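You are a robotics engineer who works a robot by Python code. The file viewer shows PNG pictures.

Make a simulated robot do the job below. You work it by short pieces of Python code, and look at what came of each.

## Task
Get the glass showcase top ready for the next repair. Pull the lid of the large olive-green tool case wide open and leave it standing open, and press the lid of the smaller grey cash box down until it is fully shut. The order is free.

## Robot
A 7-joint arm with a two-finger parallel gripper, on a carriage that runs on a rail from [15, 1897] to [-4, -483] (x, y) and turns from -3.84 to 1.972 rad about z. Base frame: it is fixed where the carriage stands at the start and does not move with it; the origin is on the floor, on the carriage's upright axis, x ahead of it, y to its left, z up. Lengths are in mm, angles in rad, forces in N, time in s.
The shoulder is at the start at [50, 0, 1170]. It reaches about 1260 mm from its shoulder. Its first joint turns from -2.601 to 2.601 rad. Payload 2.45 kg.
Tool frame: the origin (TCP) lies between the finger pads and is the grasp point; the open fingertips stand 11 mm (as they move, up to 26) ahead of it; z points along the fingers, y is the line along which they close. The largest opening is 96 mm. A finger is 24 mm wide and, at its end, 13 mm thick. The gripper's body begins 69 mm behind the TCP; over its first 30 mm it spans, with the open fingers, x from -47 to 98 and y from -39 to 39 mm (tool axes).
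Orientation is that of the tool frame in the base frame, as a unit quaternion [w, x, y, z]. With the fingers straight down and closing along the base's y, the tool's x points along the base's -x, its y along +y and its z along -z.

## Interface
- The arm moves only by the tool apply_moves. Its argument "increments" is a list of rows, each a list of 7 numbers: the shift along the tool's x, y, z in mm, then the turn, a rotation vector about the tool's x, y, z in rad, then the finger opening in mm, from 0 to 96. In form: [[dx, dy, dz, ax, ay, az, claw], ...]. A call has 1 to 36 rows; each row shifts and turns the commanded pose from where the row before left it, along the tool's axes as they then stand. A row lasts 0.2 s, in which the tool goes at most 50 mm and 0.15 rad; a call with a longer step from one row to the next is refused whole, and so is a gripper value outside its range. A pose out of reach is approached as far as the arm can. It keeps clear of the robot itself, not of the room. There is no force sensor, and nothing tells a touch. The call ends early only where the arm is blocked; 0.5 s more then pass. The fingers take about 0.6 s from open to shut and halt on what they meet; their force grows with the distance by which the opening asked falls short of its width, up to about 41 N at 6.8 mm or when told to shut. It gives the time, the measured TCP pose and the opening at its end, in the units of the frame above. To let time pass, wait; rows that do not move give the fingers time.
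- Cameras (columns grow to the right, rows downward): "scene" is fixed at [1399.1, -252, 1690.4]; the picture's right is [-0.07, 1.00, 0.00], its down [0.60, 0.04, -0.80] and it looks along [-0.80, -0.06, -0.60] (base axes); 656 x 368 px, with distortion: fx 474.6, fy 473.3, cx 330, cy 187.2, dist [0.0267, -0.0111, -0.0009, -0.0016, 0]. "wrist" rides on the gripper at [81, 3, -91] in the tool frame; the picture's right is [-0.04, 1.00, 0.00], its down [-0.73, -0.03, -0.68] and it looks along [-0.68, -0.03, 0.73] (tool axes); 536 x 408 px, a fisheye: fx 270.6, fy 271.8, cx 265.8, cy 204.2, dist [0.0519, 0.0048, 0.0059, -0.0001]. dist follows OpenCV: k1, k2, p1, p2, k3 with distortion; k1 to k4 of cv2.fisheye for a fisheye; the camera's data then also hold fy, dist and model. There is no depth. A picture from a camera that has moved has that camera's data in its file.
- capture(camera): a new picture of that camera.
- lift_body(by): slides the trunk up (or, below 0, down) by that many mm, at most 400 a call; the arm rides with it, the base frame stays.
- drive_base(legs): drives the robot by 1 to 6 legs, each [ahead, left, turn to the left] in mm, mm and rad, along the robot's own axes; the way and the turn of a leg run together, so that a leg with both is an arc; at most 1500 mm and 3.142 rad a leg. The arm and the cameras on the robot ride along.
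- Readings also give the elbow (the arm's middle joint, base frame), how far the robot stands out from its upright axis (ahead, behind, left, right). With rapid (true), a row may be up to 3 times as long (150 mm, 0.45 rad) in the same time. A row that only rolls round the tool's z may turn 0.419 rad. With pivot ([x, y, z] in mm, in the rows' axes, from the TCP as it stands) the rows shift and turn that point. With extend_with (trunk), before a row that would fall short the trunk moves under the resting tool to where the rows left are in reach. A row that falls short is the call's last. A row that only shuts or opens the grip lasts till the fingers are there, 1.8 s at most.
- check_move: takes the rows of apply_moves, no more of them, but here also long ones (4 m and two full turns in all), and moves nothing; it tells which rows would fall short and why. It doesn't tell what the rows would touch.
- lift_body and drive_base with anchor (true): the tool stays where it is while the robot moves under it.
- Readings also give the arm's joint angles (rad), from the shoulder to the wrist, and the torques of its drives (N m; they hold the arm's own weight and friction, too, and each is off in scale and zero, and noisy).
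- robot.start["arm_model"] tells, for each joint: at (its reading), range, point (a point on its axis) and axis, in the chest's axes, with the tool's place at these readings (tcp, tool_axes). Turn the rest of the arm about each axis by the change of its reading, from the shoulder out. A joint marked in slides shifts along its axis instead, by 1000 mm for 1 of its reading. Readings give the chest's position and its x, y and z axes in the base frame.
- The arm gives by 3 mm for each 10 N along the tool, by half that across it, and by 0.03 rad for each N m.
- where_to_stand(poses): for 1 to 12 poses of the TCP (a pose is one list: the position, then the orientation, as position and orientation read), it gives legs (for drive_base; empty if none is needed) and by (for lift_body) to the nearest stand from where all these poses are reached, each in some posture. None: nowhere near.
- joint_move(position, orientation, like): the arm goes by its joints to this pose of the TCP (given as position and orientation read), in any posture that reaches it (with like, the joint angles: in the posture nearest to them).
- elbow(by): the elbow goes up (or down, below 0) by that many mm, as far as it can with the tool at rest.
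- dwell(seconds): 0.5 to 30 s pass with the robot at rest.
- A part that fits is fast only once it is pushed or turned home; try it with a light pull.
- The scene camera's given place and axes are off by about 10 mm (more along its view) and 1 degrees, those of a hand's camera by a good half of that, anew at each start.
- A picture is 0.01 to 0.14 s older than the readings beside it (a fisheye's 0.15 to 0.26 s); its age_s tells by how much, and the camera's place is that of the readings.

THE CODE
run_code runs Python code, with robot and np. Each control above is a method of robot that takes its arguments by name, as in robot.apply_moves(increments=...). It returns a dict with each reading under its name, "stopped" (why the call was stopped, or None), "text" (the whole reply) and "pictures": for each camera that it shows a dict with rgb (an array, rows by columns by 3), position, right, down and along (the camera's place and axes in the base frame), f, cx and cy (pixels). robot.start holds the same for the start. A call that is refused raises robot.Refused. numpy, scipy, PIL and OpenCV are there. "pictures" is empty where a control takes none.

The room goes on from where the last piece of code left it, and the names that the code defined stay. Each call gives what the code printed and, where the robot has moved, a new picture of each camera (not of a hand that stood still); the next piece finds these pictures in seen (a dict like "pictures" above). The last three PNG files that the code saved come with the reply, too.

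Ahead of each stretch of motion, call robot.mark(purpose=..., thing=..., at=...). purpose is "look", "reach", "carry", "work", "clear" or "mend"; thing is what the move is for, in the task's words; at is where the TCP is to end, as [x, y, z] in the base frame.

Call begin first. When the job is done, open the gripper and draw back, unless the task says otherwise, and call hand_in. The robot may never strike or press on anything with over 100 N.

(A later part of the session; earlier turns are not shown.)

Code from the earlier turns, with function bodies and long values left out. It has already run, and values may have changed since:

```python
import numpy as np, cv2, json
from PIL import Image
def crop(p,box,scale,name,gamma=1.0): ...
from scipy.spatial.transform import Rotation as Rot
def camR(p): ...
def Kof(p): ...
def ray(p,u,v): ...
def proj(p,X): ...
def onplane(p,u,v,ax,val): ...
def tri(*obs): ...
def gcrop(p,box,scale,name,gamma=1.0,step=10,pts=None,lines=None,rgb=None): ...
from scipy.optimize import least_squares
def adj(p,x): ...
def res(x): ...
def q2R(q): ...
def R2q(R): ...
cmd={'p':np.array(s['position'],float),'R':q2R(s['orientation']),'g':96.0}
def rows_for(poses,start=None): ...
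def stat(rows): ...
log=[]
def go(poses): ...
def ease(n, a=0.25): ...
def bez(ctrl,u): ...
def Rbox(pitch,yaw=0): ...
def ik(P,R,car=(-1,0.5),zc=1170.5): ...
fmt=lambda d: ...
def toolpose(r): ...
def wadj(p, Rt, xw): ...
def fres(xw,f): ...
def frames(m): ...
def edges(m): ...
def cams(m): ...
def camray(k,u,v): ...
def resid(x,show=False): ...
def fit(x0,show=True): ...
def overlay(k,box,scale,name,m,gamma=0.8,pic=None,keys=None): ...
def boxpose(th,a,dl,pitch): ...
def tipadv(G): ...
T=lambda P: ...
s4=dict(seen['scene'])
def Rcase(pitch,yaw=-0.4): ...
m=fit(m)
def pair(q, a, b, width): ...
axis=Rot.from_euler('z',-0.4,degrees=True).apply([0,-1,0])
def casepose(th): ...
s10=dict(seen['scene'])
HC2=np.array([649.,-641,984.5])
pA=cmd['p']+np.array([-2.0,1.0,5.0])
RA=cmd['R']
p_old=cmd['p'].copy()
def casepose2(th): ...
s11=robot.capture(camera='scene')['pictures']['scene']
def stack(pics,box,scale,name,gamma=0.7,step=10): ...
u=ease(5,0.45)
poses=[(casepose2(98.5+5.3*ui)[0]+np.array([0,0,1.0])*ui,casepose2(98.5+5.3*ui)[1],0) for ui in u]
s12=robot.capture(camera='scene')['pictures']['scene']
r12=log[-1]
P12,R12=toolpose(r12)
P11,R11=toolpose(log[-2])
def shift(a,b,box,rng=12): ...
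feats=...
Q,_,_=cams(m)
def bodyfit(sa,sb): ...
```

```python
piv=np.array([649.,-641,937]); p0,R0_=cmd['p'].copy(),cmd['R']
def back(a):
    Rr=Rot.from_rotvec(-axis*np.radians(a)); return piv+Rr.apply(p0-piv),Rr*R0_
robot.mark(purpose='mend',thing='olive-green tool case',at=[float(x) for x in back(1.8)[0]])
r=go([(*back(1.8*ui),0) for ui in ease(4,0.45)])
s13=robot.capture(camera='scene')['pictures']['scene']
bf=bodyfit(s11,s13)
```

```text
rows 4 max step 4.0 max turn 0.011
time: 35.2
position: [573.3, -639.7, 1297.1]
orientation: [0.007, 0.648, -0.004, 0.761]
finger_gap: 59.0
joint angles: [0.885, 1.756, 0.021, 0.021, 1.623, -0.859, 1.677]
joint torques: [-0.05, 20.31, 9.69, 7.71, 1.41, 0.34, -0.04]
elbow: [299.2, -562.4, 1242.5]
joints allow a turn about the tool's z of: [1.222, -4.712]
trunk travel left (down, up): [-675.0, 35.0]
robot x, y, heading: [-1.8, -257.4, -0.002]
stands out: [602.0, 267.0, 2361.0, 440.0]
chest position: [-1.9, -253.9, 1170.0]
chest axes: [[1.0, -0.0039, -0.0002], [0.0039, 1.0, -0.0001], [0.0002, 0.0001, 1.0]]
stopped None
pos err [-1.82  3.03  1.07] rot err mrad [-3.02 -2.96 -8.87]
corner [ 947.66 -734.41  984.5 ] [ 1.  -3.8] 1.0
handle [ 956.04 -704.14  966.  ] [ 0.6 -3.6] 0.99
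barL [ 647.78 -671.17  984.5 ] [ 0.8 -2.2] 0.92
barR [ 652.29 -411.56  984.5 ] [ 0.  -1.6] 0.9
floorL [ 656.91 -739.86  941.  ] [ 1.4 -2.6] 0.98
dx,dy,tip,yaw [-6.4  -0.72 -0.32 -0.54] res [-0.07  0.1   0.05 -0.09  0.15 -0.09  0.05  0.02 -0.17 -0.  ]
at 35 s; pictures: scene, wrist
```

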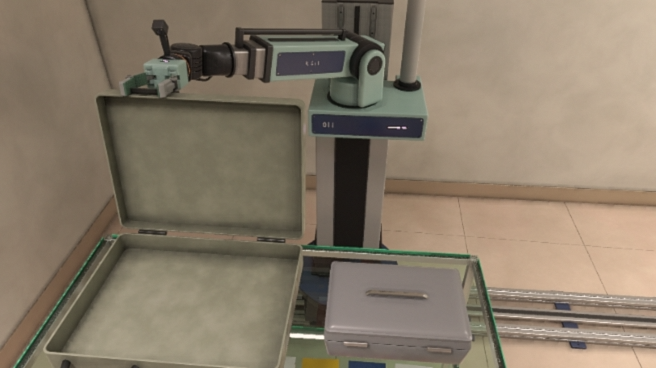

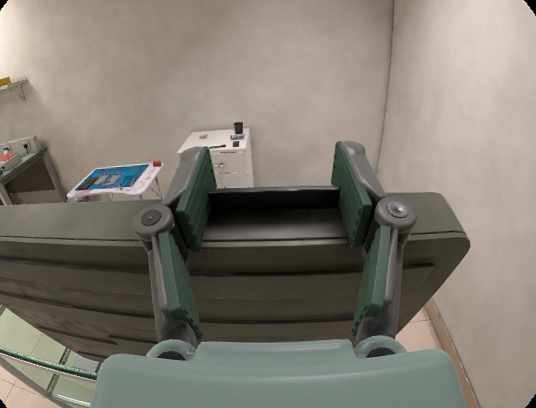

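```python
p0,R0_=cmd['p'].copy(),cmd['R']; up=R0_.apply([1,0,0]); goal=np.array([505,-640,1415.])
u=ease(8,0.4); P=bez([p0+2*up,p0+60*up,goal],u)
poses=[(p0+1*up,R0_,68),(p0+2*up,R0_,80),(p0+2*up,R0_,90)]+[(P[i],R0_,96) for i in range(8)]
print(fmt(ik(goal,R0_,car=(-2,-254))))
robot.mark(purpose='clear',thing='lid of the olive-green tool case',at=[float(x) for x in goal])
r=go(poses)
s14=robot.capture(camera='scene')['pictures']['scene']
bf=bodyfit(s11,s14)
Image.fromarray(s14['rgb']).resize((1968,1104),Image.BICUBIC).save('a.png')
```

```text
q1=1.01 q2=2.00 L=501.29 q5=1.47 q6=-0.99 q7=1.99
rows 11 max step 24.4 max turn 0.0
time: 38.7
position: [505.9, -634.4, 1416.0]
orientation: [0.005, 0.65, -0.002, 0.76]
finger_gap: 96.3
joint angles: [0.997, 2.012, 0.019, 0.019, 1.461, -0.983, 1.997]
joint torques: [-0.28, 17.47, 17.37, 13.66, 1.02, 0.56, 0.02]
elbow: [240.8, -554.4, 1341.0]
joints allow a turn about the tool's z of: [0.873, -4.887]
trunk travel left (down, up): [-675.0, 35.0]
robot x, y, heading: [-1.8, -257.4, -0.002]
stands out: [522.0, 267.0, 2361.0, 449.0]
chest position: [-2.2, -254.0, 1170.1]
chest axes: [[1.0, -0.0038, 0.0001], [0.0038, 1.0, 0.0], [-0.0001, 0.0, 1.0]]
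stopped None
pos err [0.9 5.6 1. ] rot err mrad [-3.45  1.38 -3.22]
corner [ 947.66 -734.41  984.5 ] [ 1.  -3.8] 1.0
handle [ 956.04 -704.14  966.  ] [ 0.6 -3.6] 0.99
barL [ 647.78 -671.17  984.5 ] [ 0.8 -2. ] 0.91
barR [ 652.29 -411.56  984.5 ] [ 0.2 -1.6] 0.91
floorL [ 656.91 -739.86  941.  ] [ 1.  -2.4] 0.99
dx,dy,tip,yaw [-5.92 -0.65 -0.07 -0.38] res [-0.09  0.09  0.08 -0.09  0.06 -0.09 -0.11 -0.    0.07  0.11]
at 39 s; pictures: scene, wrist, a.png
```

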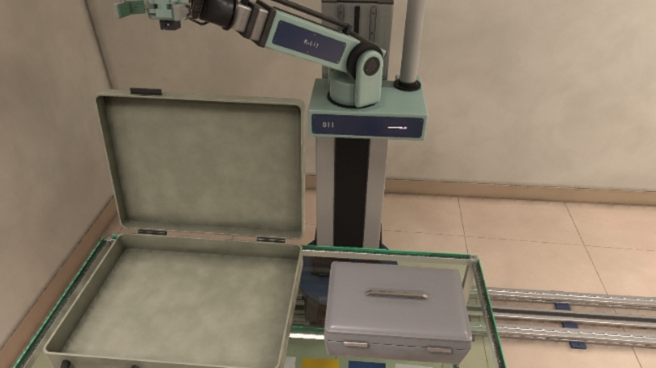

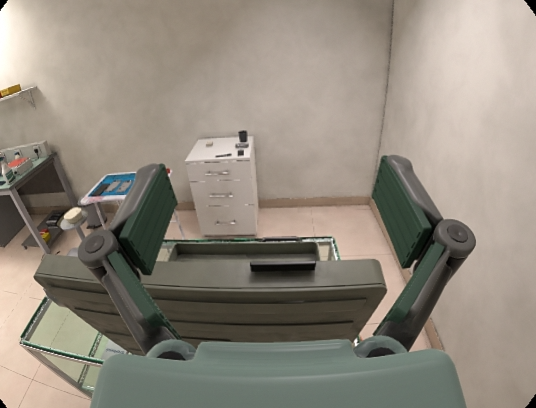

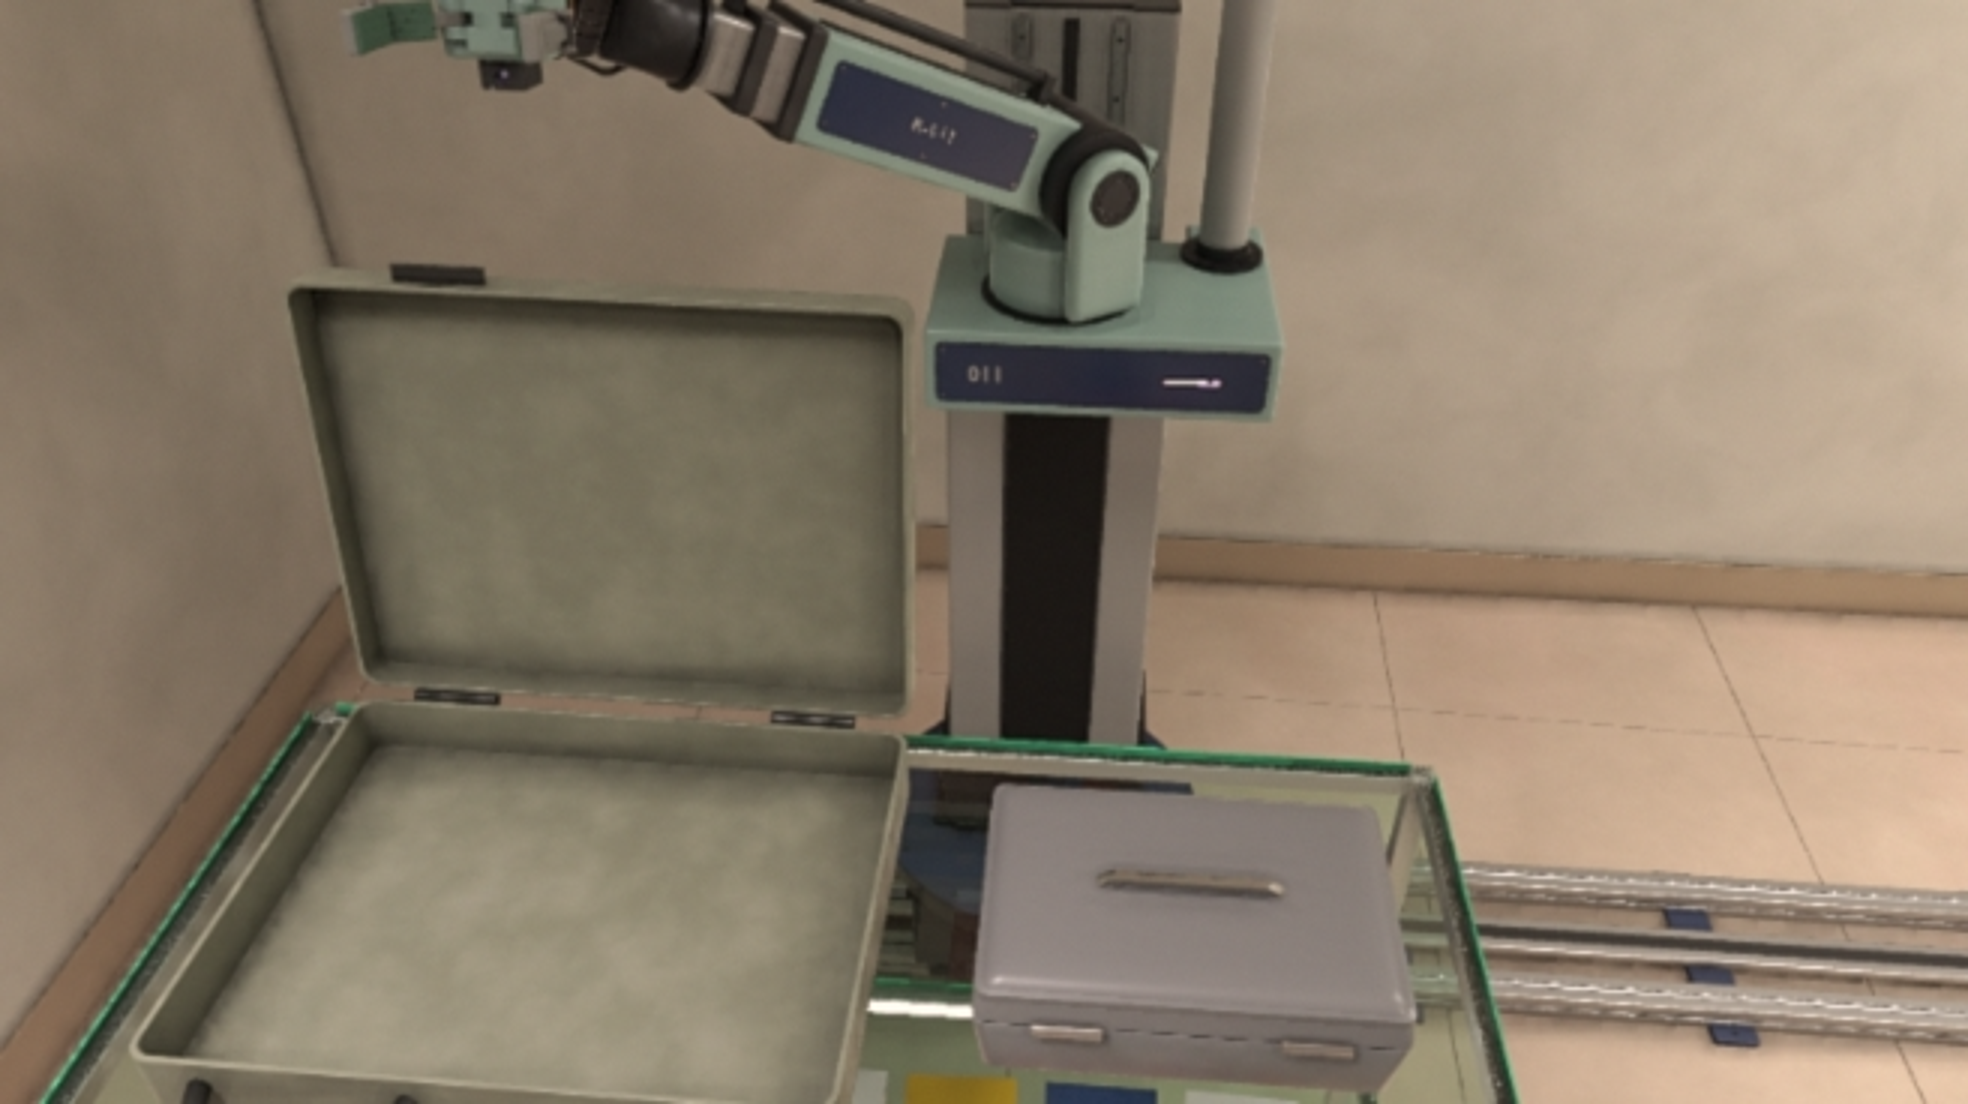

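```python
robot.dwell(seconds=2)
s15=robot.capture(camera='scene')['pictures']['scene']
print('case lid corner vs release',shift(s13,s15,(292,98,308,114),5),'vs 2 s ago',shift(s14,s15,(92,90,170,104),5))
print('cash box bail vs pressed',shift(s4,s15,(362,287,432,302),5),'front corner',shift(s4,s15,(326,258,345,272),5),'right front corner',shift(s4,s15,(450,265,462,280),5))
Q,_,_=cams(m)
a=onplane(Q['s'],299,104,1,-352); h=onplane(Q['s'],270.5,239.5,2,984.5); print(a,h,np.degrees(np.arctan2(a[2]-h[2],a[0]-h[0])))
```

```text
case lid corner vs release (array([-0.2,  0. ]), 1.0) vs 2 s ago (array([0., 0.]), 1.0)
cash box bail vs pressed (array([0., 0.]), 0.98) front corner (array([-0.2,  0. ]), 0.97) right front corner (array([-5. ,  4.6]), 0.49)
[ 549.25 -352.   1258.61] [ 647.56 -411.27  984.5 ] 109.73087634312861
at 41 s; pictures: scene, wrist
```

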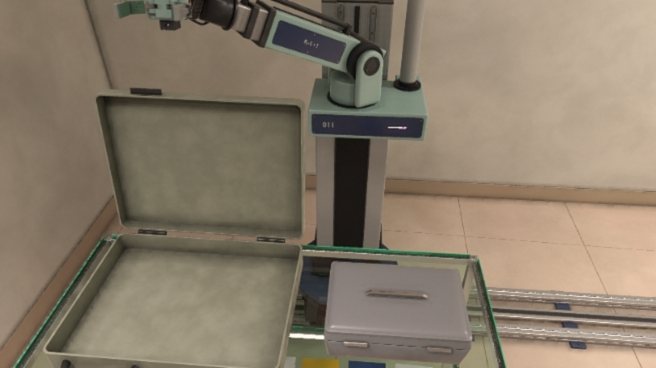

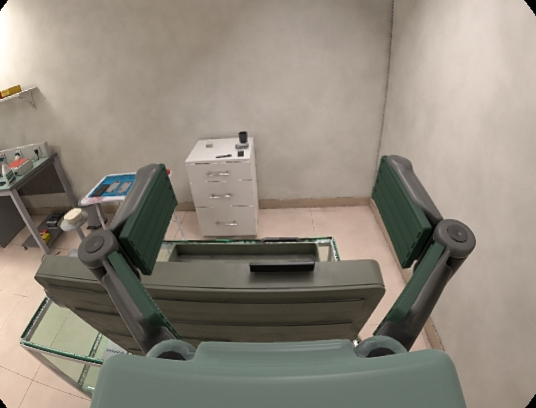

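Request:
hand_in()

```text
Handed in.
```

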